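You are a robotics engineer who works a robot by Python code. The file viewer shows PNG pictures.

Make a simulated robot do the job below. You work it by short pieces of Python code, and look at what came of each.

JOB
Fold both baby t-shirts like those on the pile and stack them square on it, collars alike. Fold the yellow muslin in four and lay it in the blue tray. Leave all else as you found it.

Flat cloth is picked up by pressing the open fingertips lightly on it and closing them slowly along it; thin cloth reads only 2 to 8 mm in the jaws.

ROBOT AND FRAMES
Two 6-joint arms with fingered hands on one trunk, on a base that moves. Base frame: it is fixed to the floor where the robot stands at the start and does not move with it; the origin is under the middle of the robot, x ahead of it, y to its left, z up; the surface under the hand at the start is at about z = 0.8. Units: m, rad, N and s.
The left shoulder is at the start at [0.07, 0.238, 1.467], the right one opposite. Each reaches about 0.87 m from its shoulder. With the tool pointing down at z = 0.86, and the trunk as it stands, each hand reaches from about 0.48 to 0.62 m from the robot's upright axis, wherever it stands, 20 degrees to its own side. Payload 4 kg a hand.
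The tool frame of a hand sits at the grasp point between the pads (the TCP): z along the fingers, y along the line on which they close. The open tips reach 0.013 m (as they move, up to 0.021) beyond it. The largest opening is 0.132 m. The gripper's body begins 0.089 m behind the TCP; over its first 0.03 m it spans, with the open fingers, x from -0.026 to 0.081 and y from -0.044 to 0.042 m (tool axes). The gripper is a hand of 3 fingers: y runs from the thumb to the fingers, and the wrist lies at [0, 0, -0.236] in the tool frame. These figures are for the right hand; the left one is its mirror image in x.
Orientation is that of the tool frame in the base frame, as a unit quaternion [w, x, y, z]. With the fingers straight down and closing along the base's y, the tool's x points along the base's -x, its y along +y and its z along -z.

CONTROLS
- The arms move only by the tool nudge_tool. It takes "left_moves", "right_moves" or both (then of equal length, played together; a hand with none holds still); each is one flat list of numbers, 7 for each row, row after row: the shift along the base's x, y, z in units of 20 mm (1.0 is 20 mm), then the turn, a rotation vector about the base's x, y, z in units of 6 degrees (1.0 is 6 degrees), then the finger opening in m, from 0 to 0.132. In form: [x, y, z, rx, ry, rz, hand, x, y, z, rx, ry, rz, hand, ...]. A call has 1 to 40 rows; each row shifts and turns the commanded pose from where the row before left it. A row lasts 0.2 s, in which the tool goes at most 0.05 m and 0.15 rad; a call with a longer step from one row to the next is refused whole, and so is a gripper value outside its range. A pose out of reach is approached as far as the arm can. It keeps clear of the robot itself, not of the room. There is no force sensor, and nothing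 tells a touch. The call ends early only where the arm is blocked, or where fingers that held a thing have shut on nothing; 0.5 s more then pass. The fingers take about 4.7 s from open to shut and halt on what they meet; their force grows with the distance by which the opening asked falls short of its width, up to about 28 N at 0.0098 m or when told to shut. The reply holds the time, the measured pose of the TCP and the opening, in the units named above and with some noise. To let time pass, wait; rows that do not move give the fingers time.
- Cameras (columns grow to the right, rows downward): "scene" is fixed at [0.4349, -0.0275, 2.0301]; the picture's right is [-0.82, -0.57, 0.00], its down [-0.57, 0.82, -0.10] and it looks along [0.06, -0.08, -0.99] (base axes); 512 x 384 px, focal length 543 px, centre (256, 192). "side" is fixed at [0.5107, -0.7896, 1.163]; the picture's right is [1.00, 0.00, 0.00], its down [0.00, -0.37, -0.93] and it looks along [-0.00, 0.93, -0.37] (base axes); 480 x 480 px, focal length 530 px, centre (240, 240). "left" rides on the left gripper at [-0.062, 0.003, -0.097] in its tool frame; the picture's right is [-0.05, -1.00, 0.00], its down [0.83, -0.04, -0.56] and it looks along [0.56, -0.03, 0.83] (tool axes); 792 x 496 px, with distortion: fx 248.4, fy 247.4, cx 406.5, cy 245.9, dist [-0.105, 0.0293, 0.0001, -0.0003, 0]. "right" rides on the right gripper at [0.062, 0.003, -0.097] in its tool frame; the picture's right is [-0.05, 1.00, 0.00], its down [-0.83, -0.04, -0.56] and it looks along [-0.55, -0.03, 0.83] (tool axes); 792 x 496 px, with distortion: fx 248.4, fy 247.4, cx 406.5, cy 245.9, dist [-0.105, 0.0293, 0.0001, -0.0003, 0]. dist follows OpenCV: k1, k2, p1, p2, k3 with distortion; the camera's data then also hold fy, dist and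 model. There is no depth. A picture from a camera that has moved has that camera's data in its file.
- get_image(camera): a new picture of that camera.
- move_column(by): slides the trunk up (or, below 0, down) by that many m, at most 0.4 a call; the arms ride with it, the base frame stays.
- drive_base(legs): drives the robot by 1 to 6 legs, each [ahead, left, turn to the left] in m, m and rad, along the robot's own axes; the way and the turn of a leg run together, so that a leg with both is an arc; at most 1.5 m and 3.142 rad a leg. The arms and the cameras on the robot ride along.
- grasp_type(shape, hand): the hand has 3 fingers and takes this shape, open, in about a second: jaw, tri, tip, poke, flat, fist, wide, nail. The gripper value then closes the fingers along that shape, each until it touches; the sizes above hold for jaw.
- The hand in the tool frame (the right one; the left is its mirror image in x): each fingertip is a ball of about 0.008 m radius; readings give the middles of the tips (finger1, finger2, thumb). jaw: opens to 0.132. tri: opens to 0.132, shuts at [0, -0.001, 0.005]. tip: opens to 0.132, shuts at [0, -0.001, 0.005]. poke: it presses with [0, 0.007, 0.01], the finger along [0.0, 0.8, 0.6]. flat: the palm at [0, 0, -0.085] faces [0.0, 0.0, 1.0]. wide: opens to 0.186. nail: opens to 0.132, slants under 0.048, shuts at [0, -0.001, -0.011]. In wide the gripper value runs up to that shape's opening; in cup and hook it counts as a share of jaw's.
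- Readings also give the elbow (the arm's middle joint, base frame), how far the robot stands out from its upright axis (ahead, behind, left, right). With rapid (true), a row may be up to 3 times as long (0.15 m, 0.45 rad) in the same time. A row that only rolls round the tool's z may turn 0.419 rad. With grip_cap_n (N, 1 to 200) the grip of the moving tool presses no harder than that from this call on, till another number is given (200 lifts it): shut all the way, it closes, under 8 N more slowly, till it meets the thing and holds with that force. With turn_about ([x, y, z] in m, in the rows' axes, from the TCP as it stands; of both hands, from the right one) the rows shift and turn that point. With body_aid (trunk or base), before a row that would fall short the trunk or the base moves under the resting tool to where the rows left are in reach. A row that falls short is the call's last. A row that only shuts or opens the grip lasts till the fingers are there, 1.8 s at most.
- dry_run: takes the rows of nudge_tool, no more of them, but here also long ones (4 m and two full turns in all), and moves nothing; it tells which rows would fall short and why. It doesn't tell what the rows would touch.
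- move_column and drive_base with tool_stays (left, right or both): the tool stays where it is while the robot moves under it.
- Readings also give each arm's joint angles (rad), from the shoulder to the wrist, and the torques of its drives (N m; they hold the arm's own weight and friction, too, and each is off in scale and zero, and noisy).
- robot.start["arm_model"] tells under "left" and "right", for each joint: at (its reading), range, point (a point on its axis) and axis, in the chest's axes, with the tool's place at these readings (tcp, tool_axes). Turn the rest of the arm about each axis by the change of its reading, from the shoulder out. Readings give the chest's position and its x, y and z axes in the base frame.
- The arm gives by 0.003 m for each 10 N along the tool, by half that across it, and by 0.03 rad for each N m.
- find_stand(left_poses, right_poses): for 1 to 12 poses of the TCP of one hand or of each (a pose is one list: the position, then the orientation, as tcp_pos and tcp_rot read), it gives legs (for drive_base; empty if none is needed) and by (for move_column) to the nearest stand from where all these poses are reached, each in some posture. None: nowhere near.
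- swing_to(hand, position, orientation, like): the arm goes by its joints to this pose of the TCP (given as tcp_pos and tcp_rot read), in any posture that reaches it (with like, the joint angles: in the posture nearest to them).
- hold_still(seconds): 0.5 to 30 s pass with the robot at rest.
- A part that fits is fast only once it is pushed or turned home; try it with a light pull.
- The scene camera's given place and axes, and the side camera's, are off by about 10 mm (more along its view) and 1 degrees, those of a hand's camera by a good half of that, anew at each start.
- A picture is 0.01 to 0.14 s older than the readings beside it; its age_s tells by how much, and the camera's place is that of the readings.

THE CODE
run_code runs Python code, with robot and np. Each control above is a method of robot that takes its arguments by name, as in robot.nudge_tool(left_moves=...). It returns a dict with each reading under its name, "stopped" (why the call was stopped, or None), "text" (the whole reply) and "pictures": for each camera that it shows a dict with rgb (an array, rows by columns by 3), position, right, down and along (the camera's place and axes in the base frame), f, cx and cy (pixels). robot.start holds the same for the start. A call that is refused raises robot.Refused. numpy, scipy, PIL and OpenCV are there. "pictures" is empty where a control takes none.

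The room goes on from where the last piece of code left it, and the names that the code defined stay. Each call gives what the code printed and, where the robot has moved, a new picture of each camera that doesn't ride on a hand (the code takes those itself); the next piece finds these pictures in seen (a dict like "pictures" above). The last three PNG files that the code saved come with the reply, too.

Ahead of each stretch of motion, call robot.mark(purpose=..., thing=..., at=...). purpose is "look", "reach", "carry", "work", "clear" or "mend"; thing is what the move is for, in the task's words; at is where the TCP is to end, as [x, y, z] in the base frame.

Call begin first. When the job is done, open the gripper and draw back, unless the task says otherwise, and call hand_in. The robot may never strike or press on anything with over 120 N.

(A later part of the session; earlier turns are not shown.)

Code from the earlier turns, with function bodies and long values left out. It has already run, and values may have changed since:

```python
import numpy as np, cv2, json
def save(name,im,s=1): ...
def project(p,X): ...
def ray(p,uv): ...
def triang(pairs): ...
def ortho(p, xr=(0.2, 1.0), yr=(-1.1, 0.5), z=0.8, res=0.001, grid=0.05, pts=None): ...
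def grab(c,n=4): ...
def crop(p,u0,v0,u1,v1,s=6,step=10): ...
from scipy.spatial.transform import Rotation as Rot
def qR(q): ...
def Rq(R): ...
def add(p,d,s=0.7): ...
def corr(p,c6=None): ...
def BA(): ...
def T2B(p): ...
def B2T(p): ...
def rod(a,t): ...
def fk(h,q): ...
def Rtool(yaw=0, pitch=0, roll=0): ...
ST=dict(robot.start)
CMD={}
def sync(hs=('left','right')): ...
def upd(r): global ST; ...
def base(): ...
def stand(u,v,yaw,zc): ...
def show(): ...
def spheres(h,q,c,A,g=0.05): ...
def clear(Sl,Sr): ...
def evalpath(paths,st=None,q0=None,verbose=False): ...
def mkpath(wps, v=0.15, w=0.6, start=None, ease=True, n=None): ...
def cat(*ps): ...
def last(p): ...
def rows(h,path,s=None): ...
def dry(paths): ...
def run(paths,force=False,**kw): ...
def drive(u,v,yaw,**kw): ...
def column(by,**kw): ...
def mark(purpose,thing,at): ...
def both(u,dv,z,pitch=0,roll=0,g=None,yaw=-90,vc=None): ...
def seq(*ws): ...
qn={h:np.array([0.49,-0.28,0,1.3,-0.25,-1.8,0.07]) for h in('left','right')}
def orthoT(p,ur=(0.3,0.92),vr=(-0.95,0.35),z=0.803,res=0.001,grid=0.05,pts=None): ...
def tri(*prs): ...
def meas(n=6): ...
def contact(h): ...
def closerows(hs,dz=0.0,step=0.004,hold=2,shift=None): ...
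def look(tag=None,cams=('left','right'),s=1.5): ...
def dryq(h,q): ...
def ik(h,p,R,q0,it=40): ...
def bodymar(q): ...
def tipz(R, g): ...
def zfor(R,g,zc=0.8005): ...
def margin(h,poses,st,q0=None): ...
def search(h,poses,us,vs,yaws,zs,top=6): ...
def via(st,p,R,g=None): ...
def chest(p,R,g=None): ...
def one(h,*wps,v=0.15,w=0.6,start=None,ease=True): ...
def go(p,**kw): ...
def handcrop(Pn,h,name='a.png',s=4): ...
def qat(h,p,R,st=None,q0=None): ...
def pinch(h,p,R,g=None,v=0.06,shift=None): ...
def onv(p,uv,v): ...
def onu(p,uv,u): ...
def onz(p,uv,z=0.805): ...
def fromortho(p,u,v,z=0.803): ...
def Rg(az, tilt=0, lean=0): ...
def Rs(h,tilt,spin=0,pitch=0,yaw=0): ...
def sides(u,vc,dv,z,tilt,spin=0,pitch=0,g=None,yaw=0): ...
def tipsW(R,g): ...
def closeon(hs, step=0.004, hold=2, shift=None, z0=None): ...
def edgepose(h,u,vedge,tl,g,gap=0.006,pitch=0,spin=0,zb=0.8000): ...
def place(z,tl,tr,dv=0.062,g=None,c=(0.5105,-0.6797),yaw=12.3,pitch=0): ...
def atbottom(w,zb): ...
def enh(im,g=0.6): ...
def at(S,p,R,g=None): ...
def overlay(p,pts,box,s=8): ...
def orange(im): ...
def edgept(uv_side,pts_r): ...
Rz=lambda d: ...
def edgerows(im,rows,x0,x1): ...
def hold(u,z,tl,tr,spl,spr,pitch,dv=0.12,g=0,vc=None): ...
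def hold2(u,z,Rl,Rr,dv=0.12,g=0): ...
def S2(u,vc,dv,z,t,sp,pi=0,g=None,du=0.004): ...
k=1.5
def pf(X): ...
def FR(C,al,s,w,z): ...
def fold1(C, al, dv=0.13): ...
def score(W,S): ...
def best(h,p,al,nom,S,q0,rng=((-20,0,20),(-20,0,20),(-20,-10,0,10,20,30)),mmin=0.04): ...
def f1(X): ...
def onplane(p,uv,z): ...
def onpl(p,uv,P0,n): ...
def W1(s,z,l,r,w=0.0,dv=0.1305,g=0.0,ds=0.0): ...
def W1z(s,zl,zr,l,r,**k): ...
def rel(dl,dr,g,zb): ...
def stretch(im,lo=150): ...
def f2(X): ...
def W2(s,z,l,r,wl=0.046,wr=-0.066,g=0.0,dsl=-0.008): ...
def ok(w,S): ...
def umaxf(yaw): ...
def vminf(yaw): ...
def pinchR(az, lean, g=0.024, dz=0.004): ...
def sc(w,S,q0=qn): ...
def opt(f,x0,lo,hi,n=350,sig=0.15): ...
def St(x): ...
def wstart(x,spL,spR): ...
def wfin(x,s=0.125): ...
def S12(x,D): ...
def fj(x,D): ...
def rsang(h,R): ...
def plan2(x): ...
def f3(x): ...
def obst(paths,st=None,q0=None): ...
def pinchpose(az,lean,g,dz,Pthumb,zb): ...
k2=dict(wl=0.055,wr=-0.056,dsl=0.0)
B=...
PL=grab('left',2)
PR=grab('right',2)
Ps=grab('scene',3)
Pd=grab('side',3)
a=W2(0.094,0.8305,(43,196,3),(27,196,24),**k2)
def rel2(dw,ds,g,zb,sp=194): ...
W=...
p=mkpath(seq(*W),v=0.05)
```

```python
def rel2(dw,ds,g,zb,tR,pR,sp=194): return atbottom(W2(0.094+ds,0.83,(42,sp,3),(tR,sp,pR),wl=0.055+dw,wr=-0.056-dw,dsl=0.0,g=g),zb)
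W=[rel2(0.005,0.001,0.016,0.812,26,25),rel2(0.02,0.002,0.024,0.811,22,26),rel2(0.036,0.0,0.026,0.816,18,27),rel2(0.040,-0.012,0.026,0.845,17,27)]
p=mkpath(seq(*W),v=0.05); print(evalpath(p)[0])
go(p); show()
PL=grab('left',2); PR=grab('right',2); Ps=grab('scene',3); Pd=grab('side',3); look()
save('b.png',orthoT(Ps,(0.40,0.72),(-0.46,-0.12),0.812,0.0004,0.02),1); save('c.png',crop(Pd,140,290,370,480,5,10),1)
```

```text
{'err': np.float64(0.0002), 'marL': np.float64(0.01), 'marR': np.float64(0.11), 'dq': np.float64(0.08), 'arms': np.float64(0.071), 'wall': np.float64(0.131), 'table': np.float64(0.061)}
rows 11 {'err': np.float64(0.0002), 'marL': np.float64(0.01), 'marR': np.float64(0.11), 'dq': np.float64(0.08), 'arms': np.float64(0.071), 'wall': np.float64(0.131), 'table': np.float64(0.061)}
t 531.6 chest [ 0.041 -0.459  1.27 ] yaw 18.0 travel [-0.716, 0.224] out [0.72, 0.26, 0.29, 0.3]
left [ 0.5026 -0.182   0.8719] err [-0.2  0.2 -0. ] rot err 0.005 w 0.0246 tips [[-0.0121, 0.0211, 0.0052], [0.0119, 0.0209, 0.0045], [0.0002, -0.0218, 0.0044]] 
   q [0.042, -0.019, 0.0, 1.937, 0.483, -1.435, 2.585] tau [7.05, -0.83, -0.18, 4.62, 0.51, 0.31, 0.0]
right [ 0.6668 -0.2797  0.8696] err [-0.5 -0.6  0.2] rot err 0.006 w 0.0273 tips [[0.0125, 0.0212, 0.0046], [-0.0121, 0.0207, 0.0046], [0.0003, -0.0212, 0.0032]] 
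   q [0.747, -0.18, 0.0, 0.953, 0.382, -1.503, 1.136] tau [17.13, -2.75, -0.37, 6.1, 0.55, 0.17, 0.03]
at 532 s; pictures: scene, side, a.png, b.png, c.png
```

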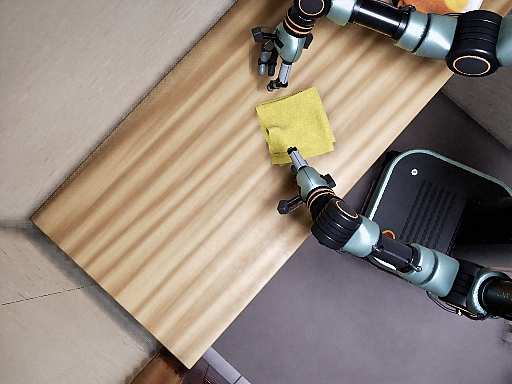

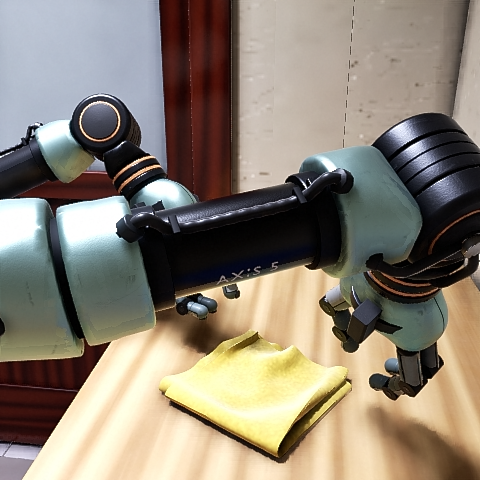

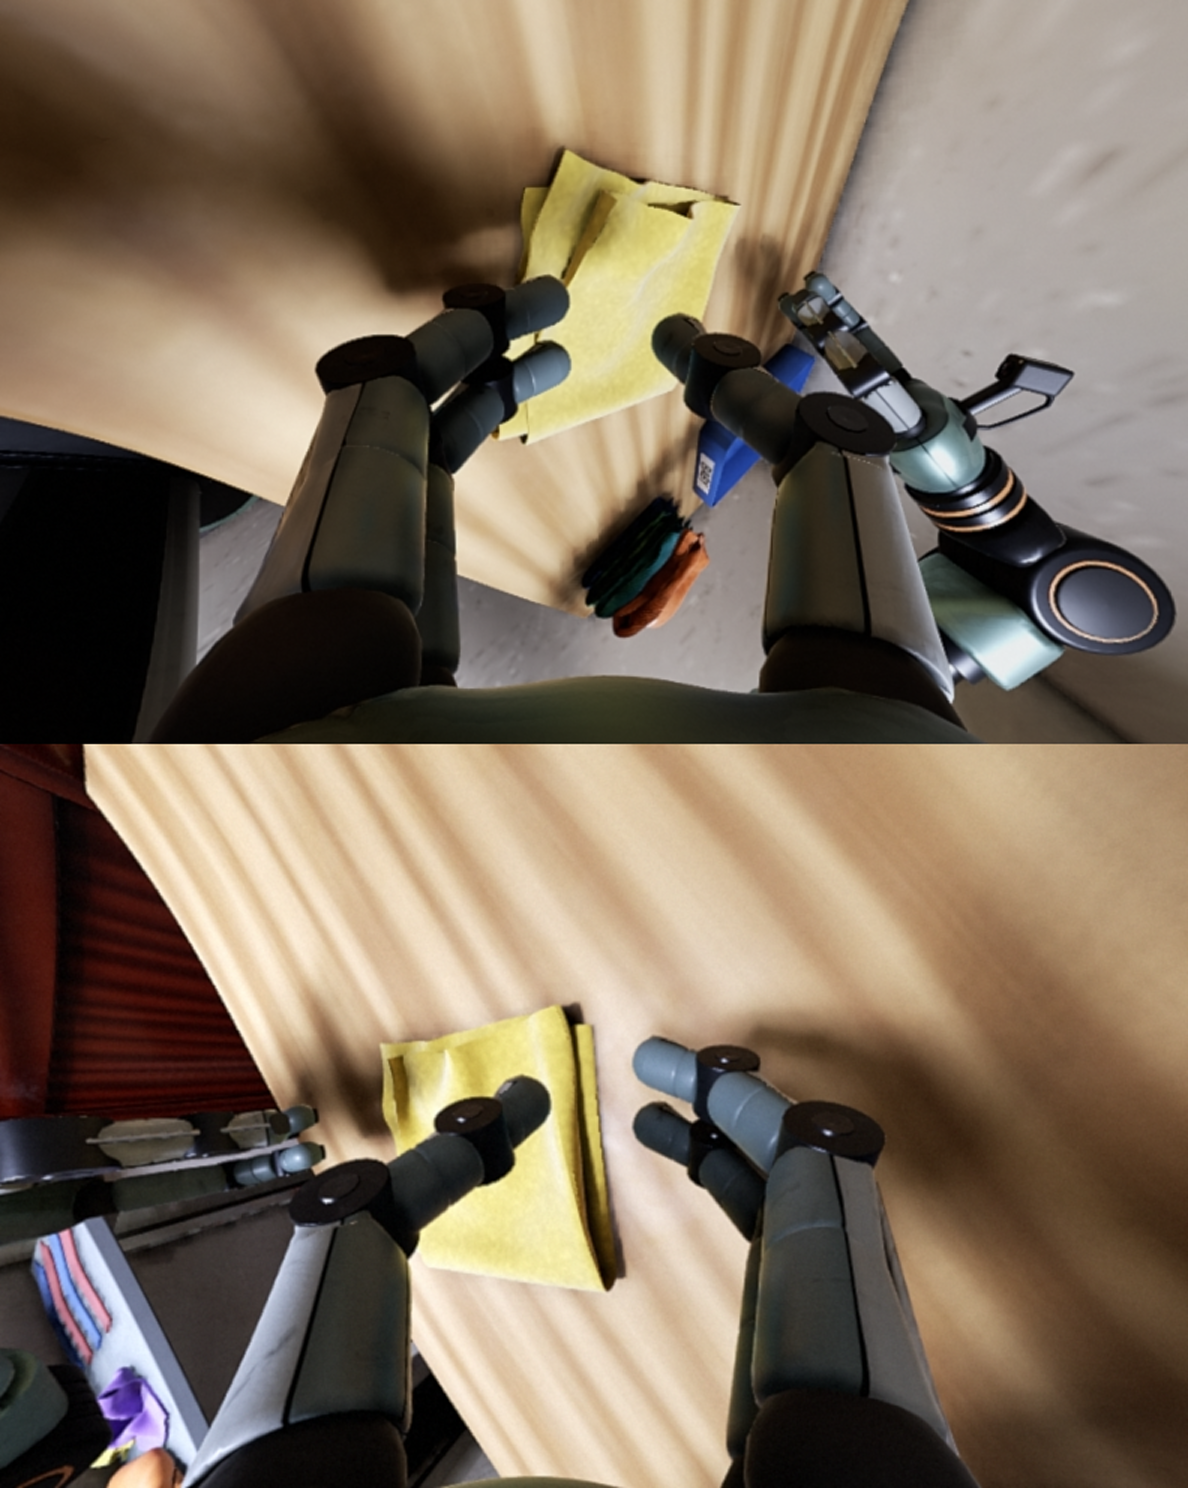

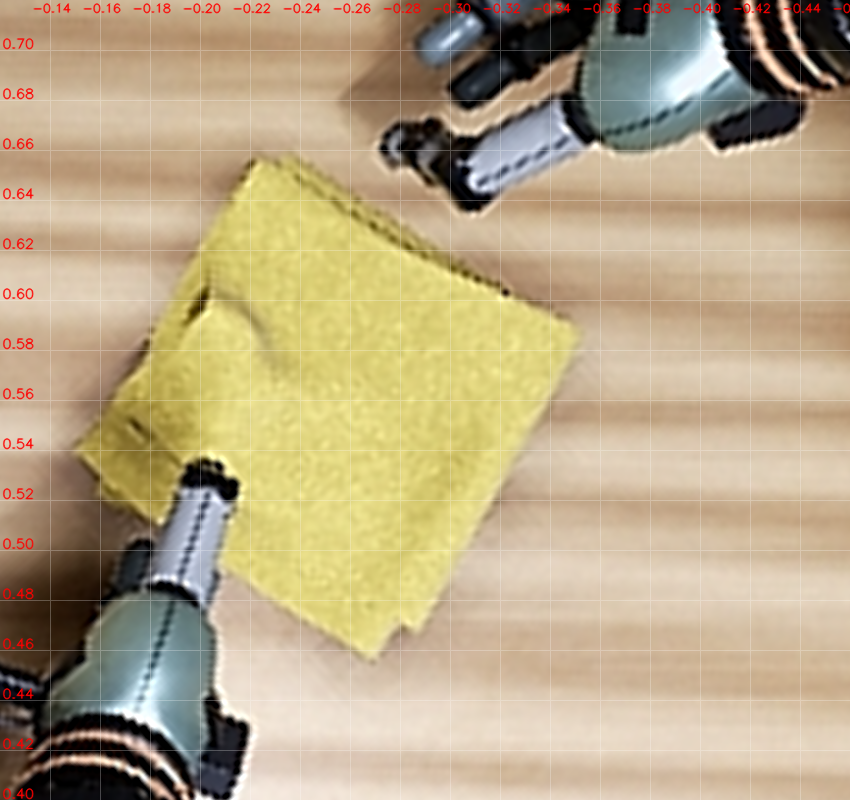

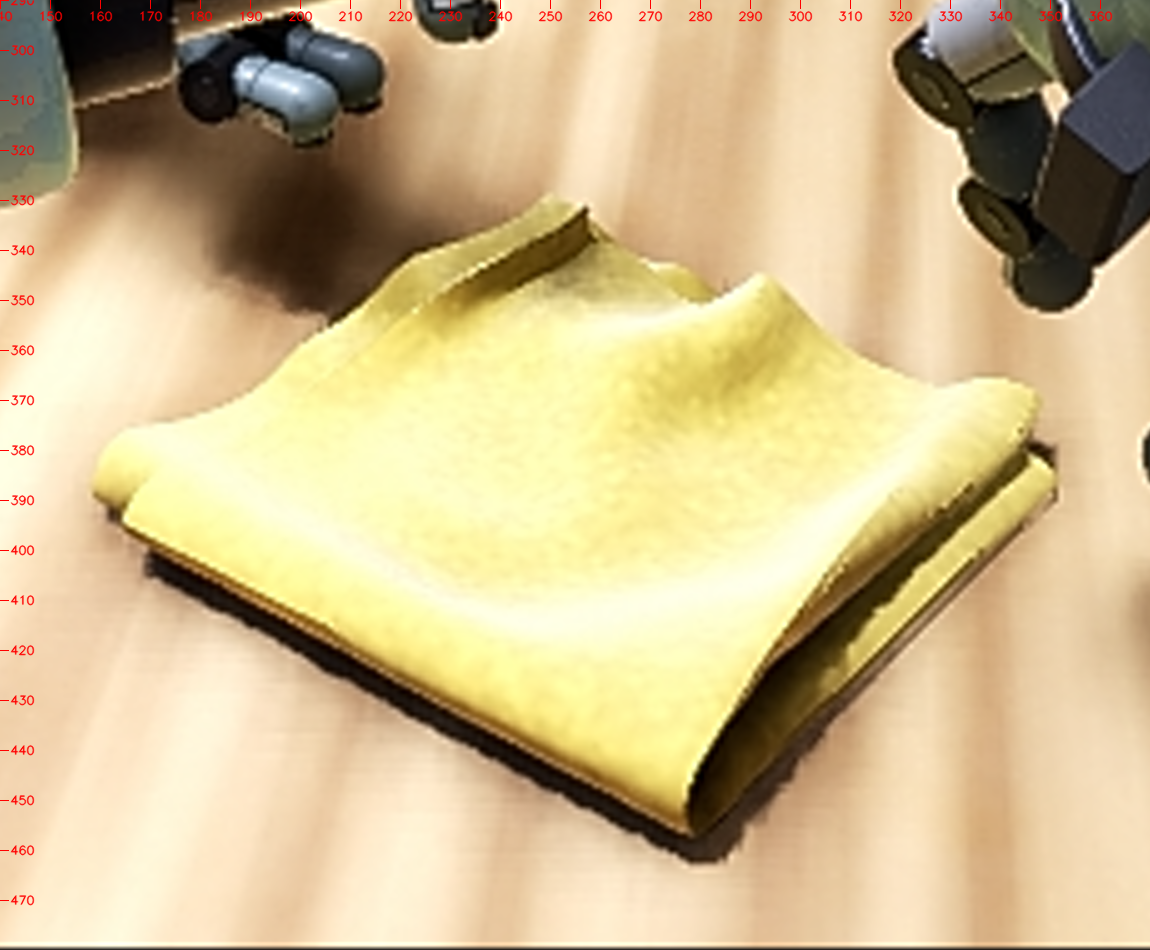

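```python
cr=np.array([0.524,-0.3165,0.0]); hd=Rz(60)@[1,0,0]
print('crease pts',onz(Pd,(165,395),0.812),onz(Pd,(278,450),0.812),onz(PR,(420/k,(1266-744)/k),0.815),onz(PR,(607/k,(1290-744)/k),0.815))
def m1(h,p_,R,S,g=0.0,q0=None):
    r,q=evalpath({h:[(np.array(p_),R,g)]},S,dict(qn,left=np.array(ST['left_joint angles'])) if q0 is None else q0)
    return float(round(min(r['marR'],q[h][3]-0.35)-10*r['err'],2)),float(r['wall']),np.round(q[h],2).tolist()
for lean in (0,-8,-15):
    print('lean',lean)
    for S,nm in[(stand(0.107,-0.55,0,1.27),'0'),(stand(0.078,-0.58,10,1.27),'10'),(stand(0.107,-0.50,0,1.27),'0b')]:
        print('  tray',nm,m1('right',(0.7445,-0.685,0.825),Rg(90,22,lean),S),m1('right',(0.7445,-0.57,0.97),Rg(90,32,lean),S)[:2])
    for S,nm in[(stand(0.045,-0.335,18,1.27),'a'),(stand(0.02,-0.36,18,1.27),'b'),(stand(0.03,-0.45,34,1.27),'c')]:
        print('  pick',nm,m1('right',cr+0.017*hd+[0,0,0.818],Rg(60,13,lean),S,0.036),m1('right',cr+0.03*hd+[0,0,0.98],Rg(75,30,lean),S)[:2])
```

```text
crease pts [ 0.4673 -0.2882  0.812 ] [ 0.5868 -0.3501  0.812 ] [ 0.4599 -0.2819  0.815 ] [ 0.5861 -0.3516  0.815 ]
lean 0
  tray 0 (0.28, 0.063, [0.8, -0.02, 0.0, 0.78, 0.37, -1.58, -1.55]) (0.13, 0.063)
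  tray 10 (0.41, 0.049, [0.74, 0.13, 0.0, 0.88, 0.48, -1.58, -1.46]) (0.22, 0.049)
  tray 0b (0.36, 0.068, [0.81, 0.06, 0.0, 0.77, 0.43, -1.59, -1.61]) (0.15, 0.074)
  pick a (-0.23, 0.241, [0.09, -0.31, 0.0, 1.83, -0.16, -1.75, -0.77]) (-0.28, 0.241)
  pick b (-0.21, 0.266, [0.19, -0.32, 0.0, 1.7, -0.17, -1.72, -0.74]) (-0.13, 0.266)
  pick c (-0.1, 0.243, [0.15, -0.2, 0.0, 1.79, -0.1, -1.73, -0.47]) (0.03, 0.243)
lean -8
  tray 0 (0.24, 0.063, [0.66, -0.03, 0.0, 1.02, 0.36, -1.54, -1.57]) (0.09, 0.063)
  tray 10 (0.38, 0.044, [0.61, 0.13, 0.0, 1.1, 0.47, -1.53, -1.47]) (0.26, 0.049)
  tray 0b (0.34, 0.068, [0.66, 0.07, 0.0, 1.02, 0.45, -1.56, -1.62]) (0.2, 0.092)
  pick a (-0.53, 0.241, [0.01, -0.4, 0.0, 1.88, -0.37, -1.61, -0.87]) (-0.16, 0.241)
  pick b (-0.48, 0.266, [0.11, -0.4, 0.0, 1.75, -0.38, -1.59, -0.82]) (-0.17, 0.266)
  pick c (-0.23, 0.243, [0.1, -0.31, 0.0, 1.81, -0.33, -1.64, -0.55]) (-0.05, 0.243)
lean -15
  tray 0 (0.21, 0.063, [0.55, -0.03, 0.0, 1.18, 0.36, -1.48, -1.6]) (0.05, 0.063)
  tray 10 (0.35, 0.039, [0.51, 0.13, 0.0, 1.24, 0.47, -1.45, -1.48]) (0.23, 0.049)
  tray 0b (0.31, 0.068, [0.56, 0.08, 0.0, 1.17, 0.46, -1.49, -1.64]) (0.17, 0.104)
  pick a (-1.14, 0.241, [-0.06, -0.4, 0.0, 1.91, -0.54, -1.46, -0.94]) (-0.36, 0.241)
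  pick b (-1.07, 0.266, [0.05, -0.4, 0.0, 1.79, -0.54, -1.46, -0.87]) (-0.42, 0.266)
  pick c (-0.4, 0.243, [0.05, -0.4, 0.0, 1.82, -0.53, -1.52, -0.6]) (-0.21, 0.243)
at 532 s; pictures: none, as the robot has not moved
```

```python
Pp=cr+0.017*hd+[0,0,0.818]
for lean in (5,15,22,28):
    print('lean',lean,'here',m1('right',Pp,pinchR(60,lean,0.036,0.009)[0],base(),0.036),pinchR(60,lean,0.036,0.009)[1],m1('right',Pp+[0,0,0.16],Rg(60,30,lean),base())[:2])
for lean in (0,5):
  for S,nm in[((0.0,-0.28,15),''),((0.04,-0.22,5),''),((0.0,-0.36,28),''),((0.03,-0.33,26),''),((0.0,-0.45,40),'')]:
    s_=stand(*S,1.27); print(lean,S,m1('right',Pp,Rg(60,13,lean),s_,0.036)[:2],m1('right',Pp+[0.03,0,0.16],Rg(75,30,lean),s_)[:2])
for lean in (15,22):
  for S in [(0.107,-0.35,0),(0.107,-0.30,0),(0.07,-0.33,-15)]:
    s_=stand(*S,1.27); print('alt',lean,S,m1('right',(0.7445,-0.56,0.825),Rg(-90,20,lean),s_),m1('right',(0.7445,-0.68,0.97),Rg(-90,32,lean),s_)[:2])
```

```text
lean 5 here (-0.94, 0.186, [0.3, -0.4, 0.0, 1.47, -0.29, -1.66, -0.64]) 12.5 (-1.63, 0.186)
lean 15 here (-0.22, 0.186, [0.35, -0.38, 0.0, 1.41, 0.0, -1.71, -0.57]) 15.0 (-0.66, 0.186)
lean 22 here (-0.14, 0.186, [0.37, -0.31, 0.0, 1.37, 0.2, -1.72, -0.53]) 17.5 (-0.2, 0.186)
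lean 28 here (-0.07, 0.186, [0.39, -0.25, 0.0, 1.33, 0.36, -1.71, -0.5]) 19.5 (-0.11, 0.186)
0 (0.0, -0.28, 15) (-0.01, 0.204) (0.05, 0.204)
0 (0.04, -0.22, 5) (-0.14, 0.208) (-0.2, 0.208)
0 (0.0, -0.36, 28) (0.07, 0.216) (0.14, 0.216)
0 (0.03, -0.33, 26) (0.02, 0.195) (0.13, 0.195)
0 (0.0, -0.45, 40) (0.14, 0.247) (0.22, 0.235)
5 (0.0, -0.28, 15) (0.05, 0.204) (0.02, 0.204)
5 (0.04, -0.22, 5) (-0.07, 0.208) (-0.32, 0.208)
5 (0.0, -0.36, 28) (0.14, 0.216) (0.13, 0.216)
5 (0.03, -0.33, 26) (0.1, 0.195) (0.13, 0.195)
5 (0.0, -0.45, 40) (0.21, 0.247) (0.23, 0.228)
alt 15 (0.107, -0.35, 0) (0.02, 0.068, [0.57, -0.22, 0.0, 1.12, -0.56, -1.49, 1.7]) (0.19, 0.066)
alt 15 (0.107, -0.3, 0) (0.11, 0.068, [0.56, -0.12, 0.0, 1.17, -0.47, -1.5, 1.65]) (0.24, 0.066)
alt 15 (0.07, -0.33, -15) (-0.34, 0.096, [0.9, -0.39, 0.0, 0.52, -0.62, -1.25, 1.8]) (0.02, 0.066)
alt 22 (0.107, -0.35, 0) (-0.04, 0.082, [0.48, -0.24, 0.0, 1.25, -0.6, -1.39, 1.72]) (0.16, 0.079)
alt 22 (0.107, -0.3, 0) (0.07, 0.082, [0.46, -0.13, 0.0, 1.29, -0.49, -1.4, 1.67]) (0.3, 0.079)
alt 22 (0.07, -0.33, -15) (-0.17, 0.083, [1.05, -0.4, 0.0, 0.19, -0.68, -1.0, 1.99]) (-0.01, 0.079)
at 532 s; pictures: none, as the robot has not moved
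```

```python
SP=stand(0.015,-0.375,28,1.27); S0=base()
Rp_,tp=pinchR(60,3,0.036,0.009); print(tp)
gP,_=pinchpose(60,3,0.036,0.009,cr-0.0085*hd,0.8003); print(gP[0])
preR=(gP[0]+[0,0,0.06],gP[1],0.036)
Rv=via(SP,*preR); print(Rv[0])
Lp=at(S0,(0.50,0.19,0.955),Rs('left',46,110,0,20),0.03)
def mid(a,b,f,dz=0): return (a[0]*(1-f)+b[0]*f+[0,0,dz],Rot.from_rotvec(f*Rot.from_matrix(b[1]@a[1].T).as_rotvec()).as_matrix()@a[1],None)
p=mkpath({'left':[mid(CMD['left'],Lp,0.5,0.0),Lp],'right':[mid(CMD['right'],Rv,0.5,0.02),Rv]},v=0.15,w=0.7)
r=evalpath(p)[0]; print(len(p['left']),r,obst(p)); t=dry(p); print(t)
if t.startswith('every') and min(obst(p).values())>0.02:
    mark('reach','folded yellow muslin: take it by the crease',gP[0])
    go(p); r=drive(0.015,-0.375,28); print(r['stopped']); show()
    PL=grab('left',2); PR=grab('right',2); Ps=grab('scene',3); Pd=grab('side',3); look()
```

```text
12.0
[ 0.53297094 -0.30195901  0.81781315]
[ 0.5592976  -0.4787565   0.87679971]
14 {'err': np.float64(0.0002), 'marL': np.float64(0.07), 'marR': np.float64(0.01), 'dq': np.float64(0.14), 'arms': np.float64(0.136), 'wall': np.float64(0.143), 'table': np.float64(0.092)} {'pile': 0.059, 'tray': 0.07}
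every row is in reach
left fingertips at the last pose, as now bent (base frame): [[0.466, -0.169, 0.953], [0.451, -0.16, 0.937], [0.429, -0.194, 0.956]]
right fingertips at the last pose, as now bent (base frame): [[0.507, -0.518, 0.877], [0.524, -0.535, 0.876], [0.485, -0.555, 0.868]]
rows 14 {'err': np.float64(0.0002), 'marL': np.float64(0.07), 'marR': np.float64(0.01), 'dq': np.float64(0.14), 'arms': np.float64(0.136), 'wall': np.float64(0.143), 'table': np.float64(0.092)}
None
t 537.2 chest [ 0.017 -0.373  1.27 ] yaw 28.0 travel [-0.716, 0.224] out [0.56, 0.25, 0.45, 0.3]
left [0.3715 0.0314 0.9536] err [0. 0. 0.] rot err 0.000 w 0.0279 tips [[-0.0122, 0.0228, 0.0045], [0.0121, 0.0227, 0.0062], [0.0002, -0.0238, 0.0042]] 
   q [0.199, 0.466, 0.0, 1.894, 1.199, -1.583, 1.038] tau [8.76, 8.27, -0.32, 3.88, 0.58, 0.28, 0.07]
right [ 0.532  -0.3014  0.877 ] err [0. 0. 0.] rot err 0.000 w 0.0365 tips [[0.0116, 0.0258, 0.0052], [-0.0117, 0.0267, 0.0051], [-0.0003, -0.027, 0.0039]] 
   q [0.229, -0.087, 0.0, 1.904, 0.075, -1.981, -0.508] tau [9.58, -1.6, -0.33, 5.72, 0.18, 0.08, 0.07]
at 537 s; pictures: scene, side, a.png
```

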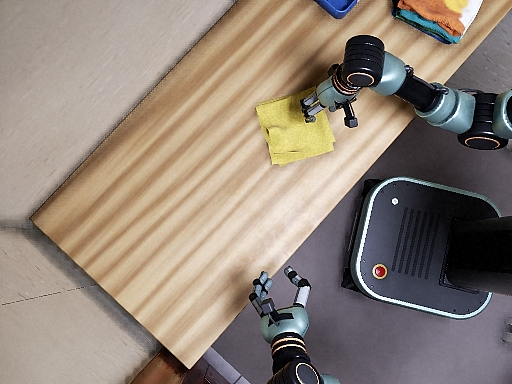

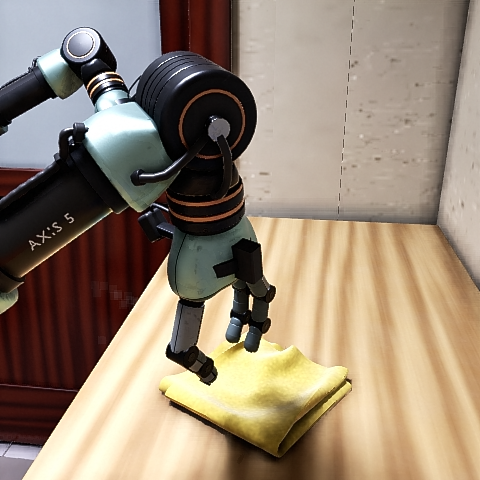

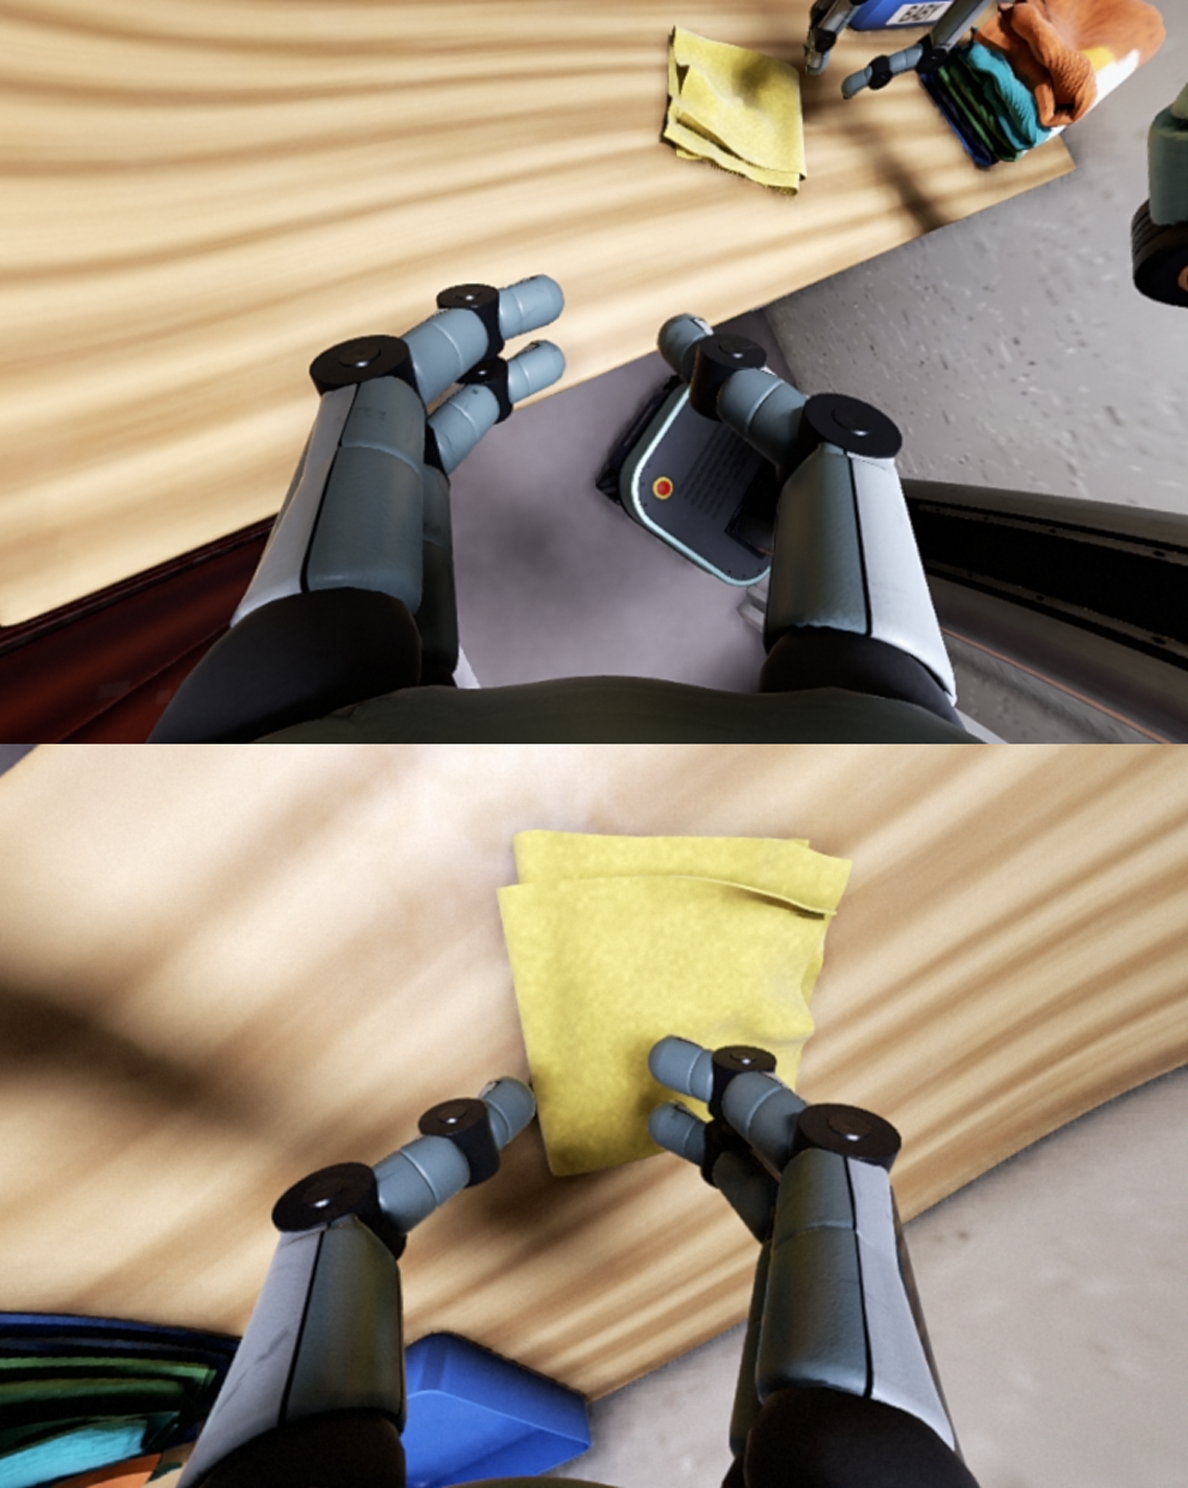

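```python
P=[onz(PR,(a/k,(b-744)/k),0.812) for a,b in[(498,889),(523,1030),(550,1170)]]; print(P,[f2(x) for x in P])
print([f2(onz(PR,(a/k,(b-744)/k),0.81)) for a,b in[(517,833),(806,840),(852,860),(836,912),(815,1028)]], f2(cr))
gP,_=pinchpose(60.5,3,0.036,0.008,cr-0.0085*hd+[0.002,-0.001,0],0.8003)
go(one('right',gP,v=0.06)); show()
PR=grab('right',2); Pd=grab('side',2)
save('a.png',crop(PR,290,40,600,330,3,20),1); save('b.png',crop(Pd,140,290,370,480,5,10),1)
```

```text
[array([ 0.4669, -0.2866,  0.812 ]), array([ 0.5156, -0.3144,  0.812 ]), array([ 0.584 , -0.3533,  0.812 ])] [array([-0.0262,  0.0729,  0.812 ]), array([-0.0255,  0.0168,  0.812 ]), array([-0.0243, -0.0619,  0.812 ])]
[array([-0.0163,  0.0911,  0.81  ]), array([0.1045, 0.087 , 0.81  ]), array([0.13  , 0.0796, 0.81  ]), array([0.1264, 0.058 , 0.81  ]), array([1.266e-01, 6.000e-04, 8.100e-01])] [-0.023   0.0085  0.    ]
rows 6 {'err': np.float64(0.0001), 'marL': np.float64(1.0), 'marR': np.float64(0.04), 'dq': np.float64(0.03), 'arms': np.float64(0.284), 'wall': np.float64(0.114), 'table': np.float64(0.069)}
t 538.8 chest [ 0.016 -0.373  1.27 ] yaw 28.0 travel [-0.716, 0.224] out [0.56, 0.25, 0.45, 0.3]
left [0.3711 0.0307 0.9536] err [-0.3 -0.6  0. ] rot err 0.000 w 0.0279 tips [[-0.0122, 0.0228, 0.0045], [0.0121, 0.0227, 0.0062], [0.0002, -0.0238, 0.0042]] 
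   q [0.199, 0.464, 0.0, 1.892, 1.197, -1.585, 1.038] tau [9.67, 7.35, 0.02, 3.63, 0.5, 0.24, -0.08]
right [ 0.5344 -0.3037  0.8189] err [-0.5 -1.1  1.8] rot err 0.005 w 0.037 tips [[0.0116, 0.0258, 0.0052], [-0.0117, 0.0267, 0.0051], [-0.0002, -0.0261, 0.0034]] 
   q [0.183, -0.077, 0.0, 1.77, 0.066, -1.826, -0.534] tau [8.8, -1.89, -0.1, 4.73, 0.06, 0.19, 0.01]
at 539 s; pictures: scene, side, a.png, b.png
```

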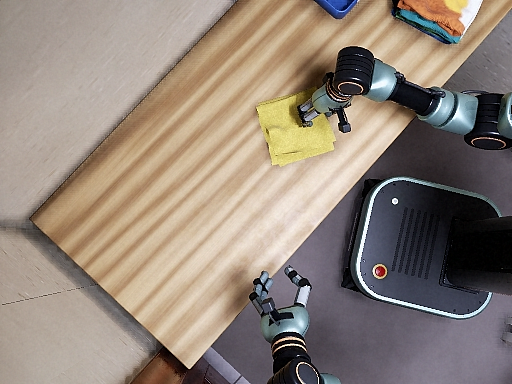

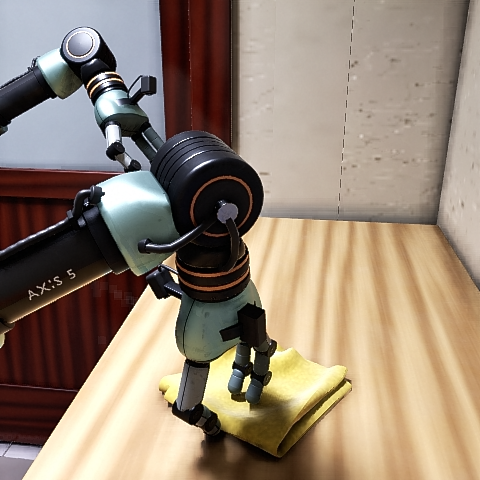

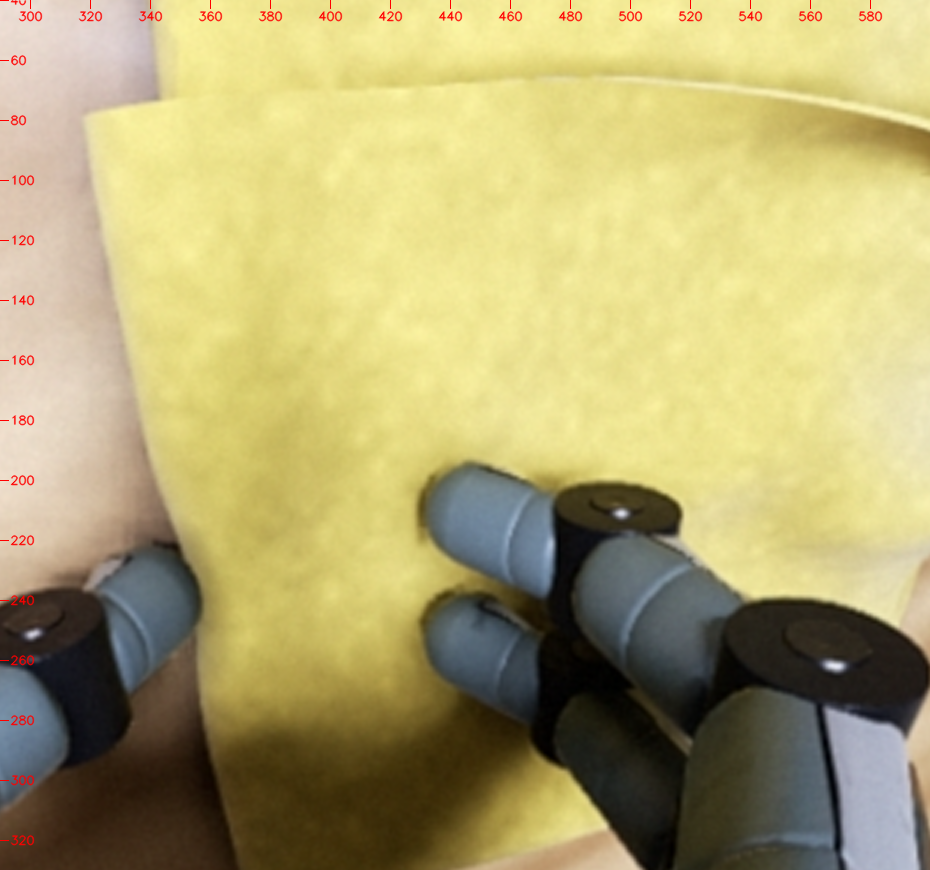

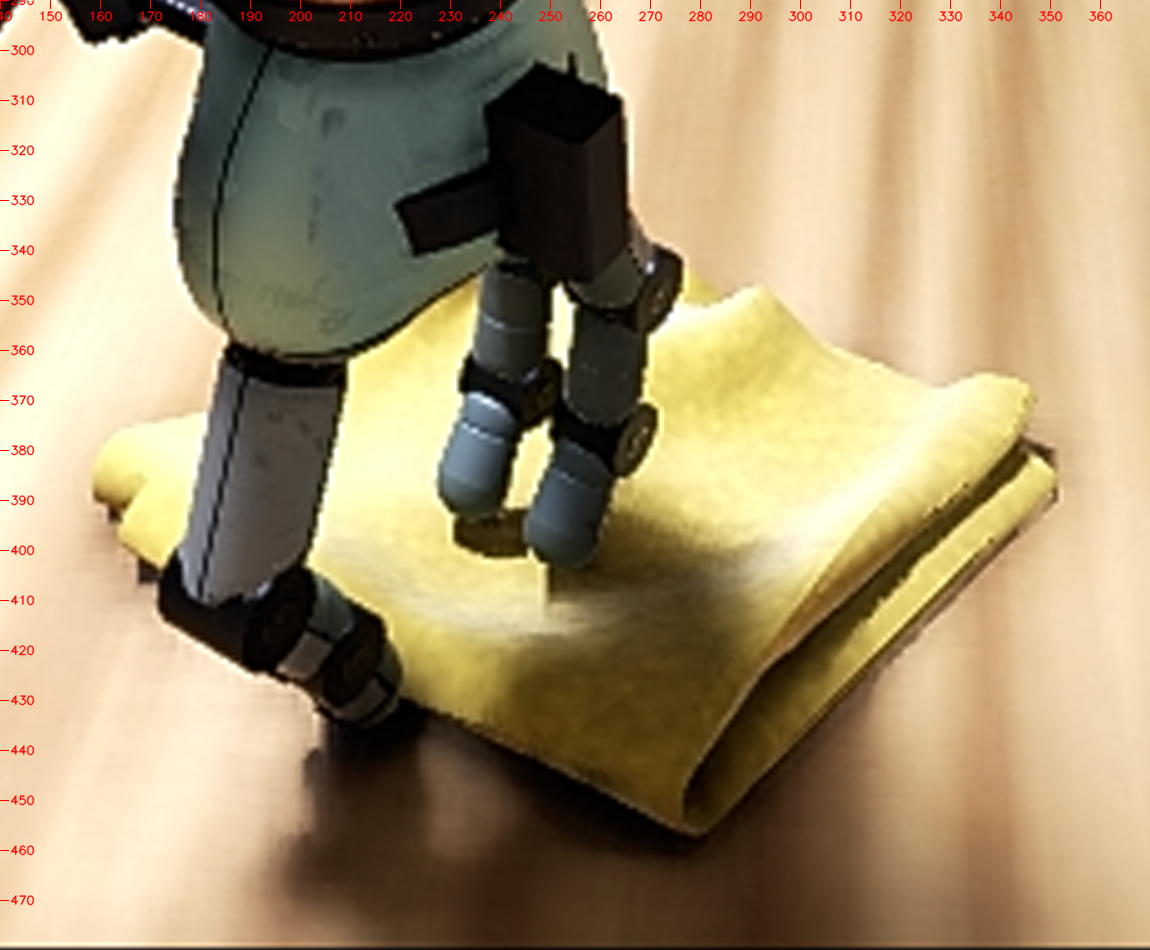

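```python
Pt=cr-0.0085*hd+[0.002,-0.001,0]
L=[]
gs=[0.036,0.033,0.029,0.025,0.021,0.017,0.013,0.009,0.005,0.0,0.0,0.0]
for g in gs:
    t=np.degrees(np.arcsin(min(0.24,0.0052/(g+0.016)))); R=Rg(60.5,t,3); T=tipsW(R,g)
    pp=Pt+hd*(0.036-g)*0.7-T[2]; pp[2]=0.8008+0.008-T[2,2]; L.append((pp,R,g))
p={'right':L}; print(evalpath(p)[0]); go(p); show()
PR=grab('right',2); Pd=grab('side',2)
save('a.png',crop(PR,290,40,600,330,3,20),1); save('b.png',crop(Pd,140,290,370,480,5,10),1)
```

```text
{'err': np.float64(0.0002), 'marL': np.float64(1.0), 'marR': np.float64(0.03), 'dq': np.float64(0.03), 'arms': np.float64(0.28), 'wall': np.float64(0.114), 'table': np.float64(0.066)}
rows 12 {'err': np.float64(0.0002), 'marL': np.float64(1.0), 'marR': np.float64(0.03), 'dq': np.float64(0.03), 'arms': np.float64(0.28), 'wall': np.float64(0.114), 'table': np.float64(0.066)}
t 541.6 chest [ 0.016 -0.373  1.27 ] yaw 28.0 travel [-0.716, 0.224] out [0.56, 0.25, 0.45, 0.3]
left [0.3716 0.0309 0.9536] err [ 0.2 -0.5  0. ] rot err 0.000 w 0.0279 tips [[-0.0122, 0.0228, 0.0045], [0.0121, 0.0227, 0.0062], [0.0002, -0.0238, 0.0042]] 
   q [0.201, 0.464, 0.0, 1.892, 1.197, -1.585, 1.038] tau [8.97, 7.82, 0.07, 3.86, 0.56, 0.29, 0.04]
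right [ 0.5383 -0.297   0.8168] err [-0.1 -0.6  2. ] rot err 0.004 w 0.0084 tips [[0.0121, 0.0075, 0.0029], [-0.0118, 0.0089, 0.003], [-0.0002, -0.0044, 0.0003]] 
   q [0.162, -0.065, 0.0, 1.782, 0.113, -1.763, -0.527] tau [8.08, -1.4, -0.31, 5.17, 0.01, 0.18, 0.06]
at 542 s; pictures: scene, side, a.png, b.png
```

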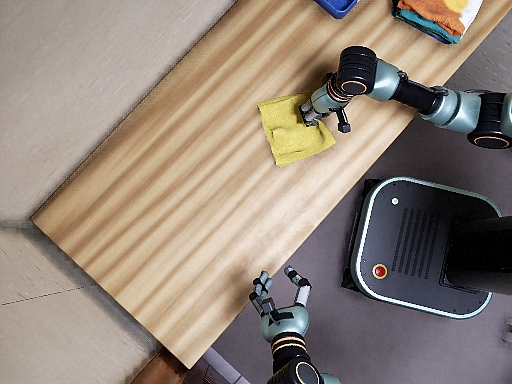

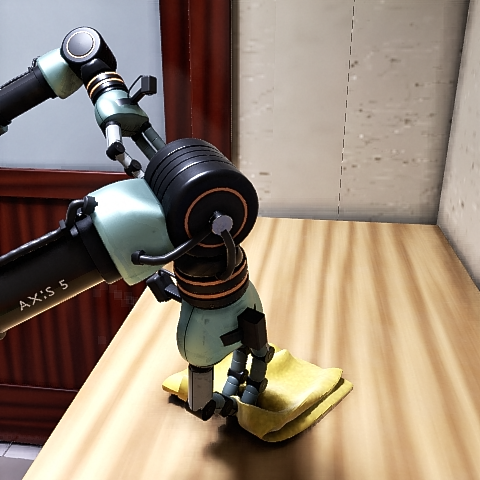

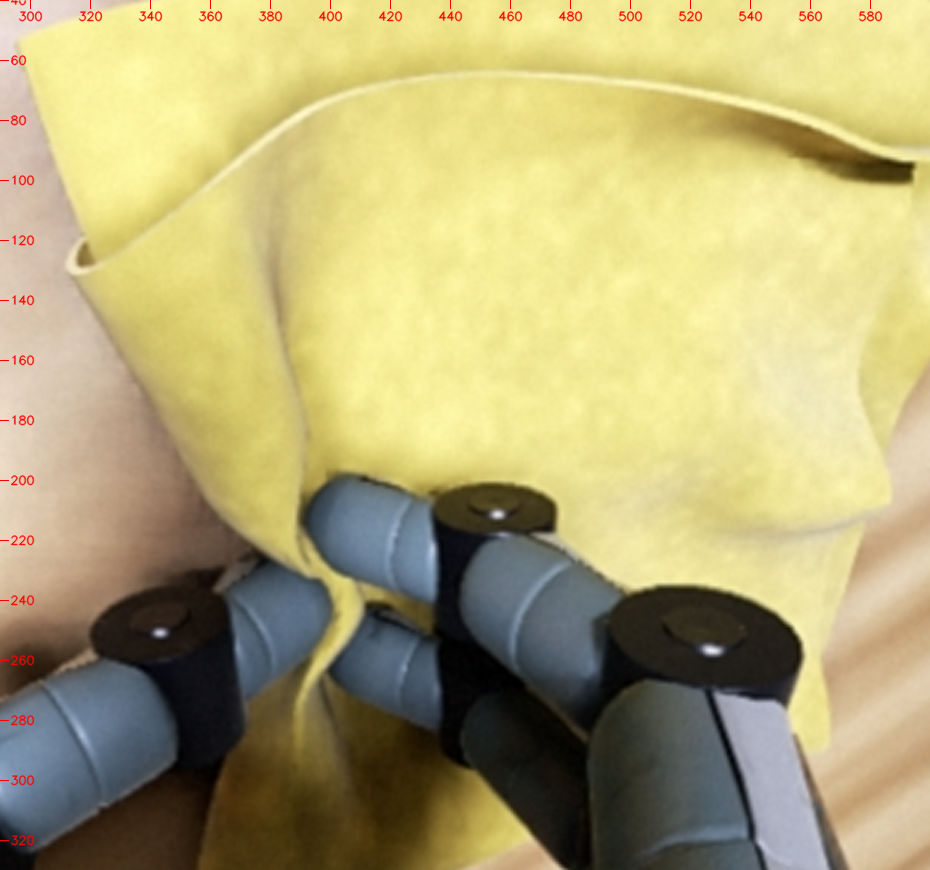

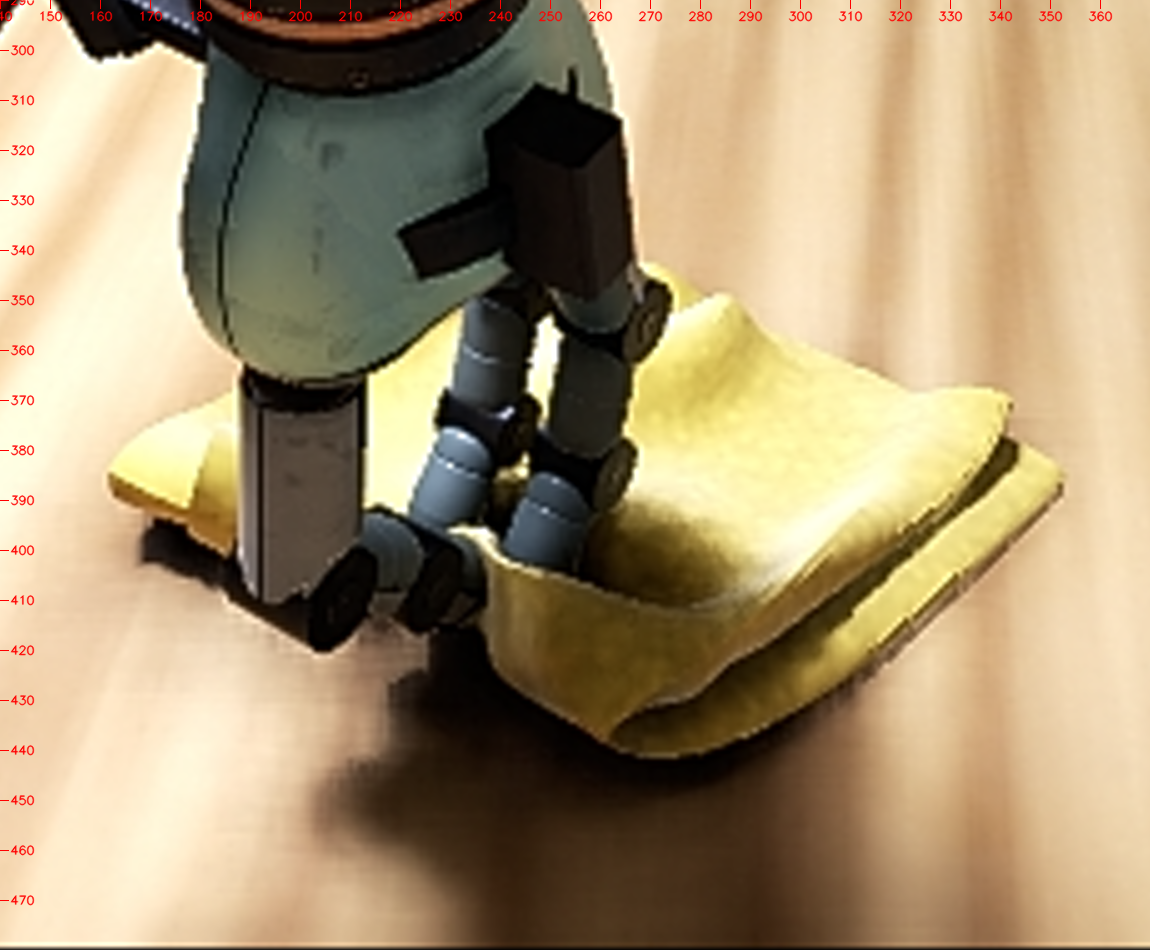

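```python
p0,R0_,_=CMD['right']
mark('carry','folded yellow muslin to the blue tray',(0.7445,-0.685,0.825))
go(one('right',(p0+0.006*hd+[0,0,0.04],Rg(60.5,24,3),0.0),v=0.06)); show()
PR=grab('right',2); Pd=grab('side',2); PL=grab('left',2)
save('a.png',crop(PR,250,0,640,330,3,20),1); save('b.png',crop(Pd,140,290,370,480,5,10),1); save('c.png',crop(PL,420,0,600,150,6,10),1)
```

```text
rows 5 {'err': np.float64(0.0001), 'marL': np.float64(1.0), 'marR': np.float64(0.05), 'dq': np.float64(0.04), 'arms': np.float64(0.287), 'wall': np.float64(0.114), 'table': np.float64(0.071)}
t 543.1 chest [ 0.017 -0.373  1.27 ] yaw 28.0 travel [-0.716, 0.224] out [0.56, 0.25, 0.45, 0.29]
left [0.3719 0.0308 0.9535] err [ 0.5 -0.5 -0.1] rot err 0.000 w 0.0279 tips [[-0.0122, 0.0228, 0.0045], [0.0121, 0.0227, 0.0062], [0.0002, -0.0238, 0.0042]] 
   q [0.199, 0.464, 0.0, 1.892, 1.197, -1.585, 1.038] tau [9.22, 7.35, -0.04, 3.62, 0.6, 0.3, 0.05]
right [ 0.5418 -0.2918  0.855 ] err [ 0.3 -0.5  0.2] rot err 0.007 w 0.008 tips [[0.0121, 0.0075, 0.0029], [-0.0127, 0.0089, 0.0042], [-0.0002, -0.0044, 0.0003]] 
   q [0.106, -0.005, 0.0, 1.937, 0.264, -1.707, -0.48] tau [8.0, -1.11, -0.35, 6.41, 0.18, 0.14, 0.08]
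at 543 s; pictures: scene, side, a.png, b.png, c.png
```

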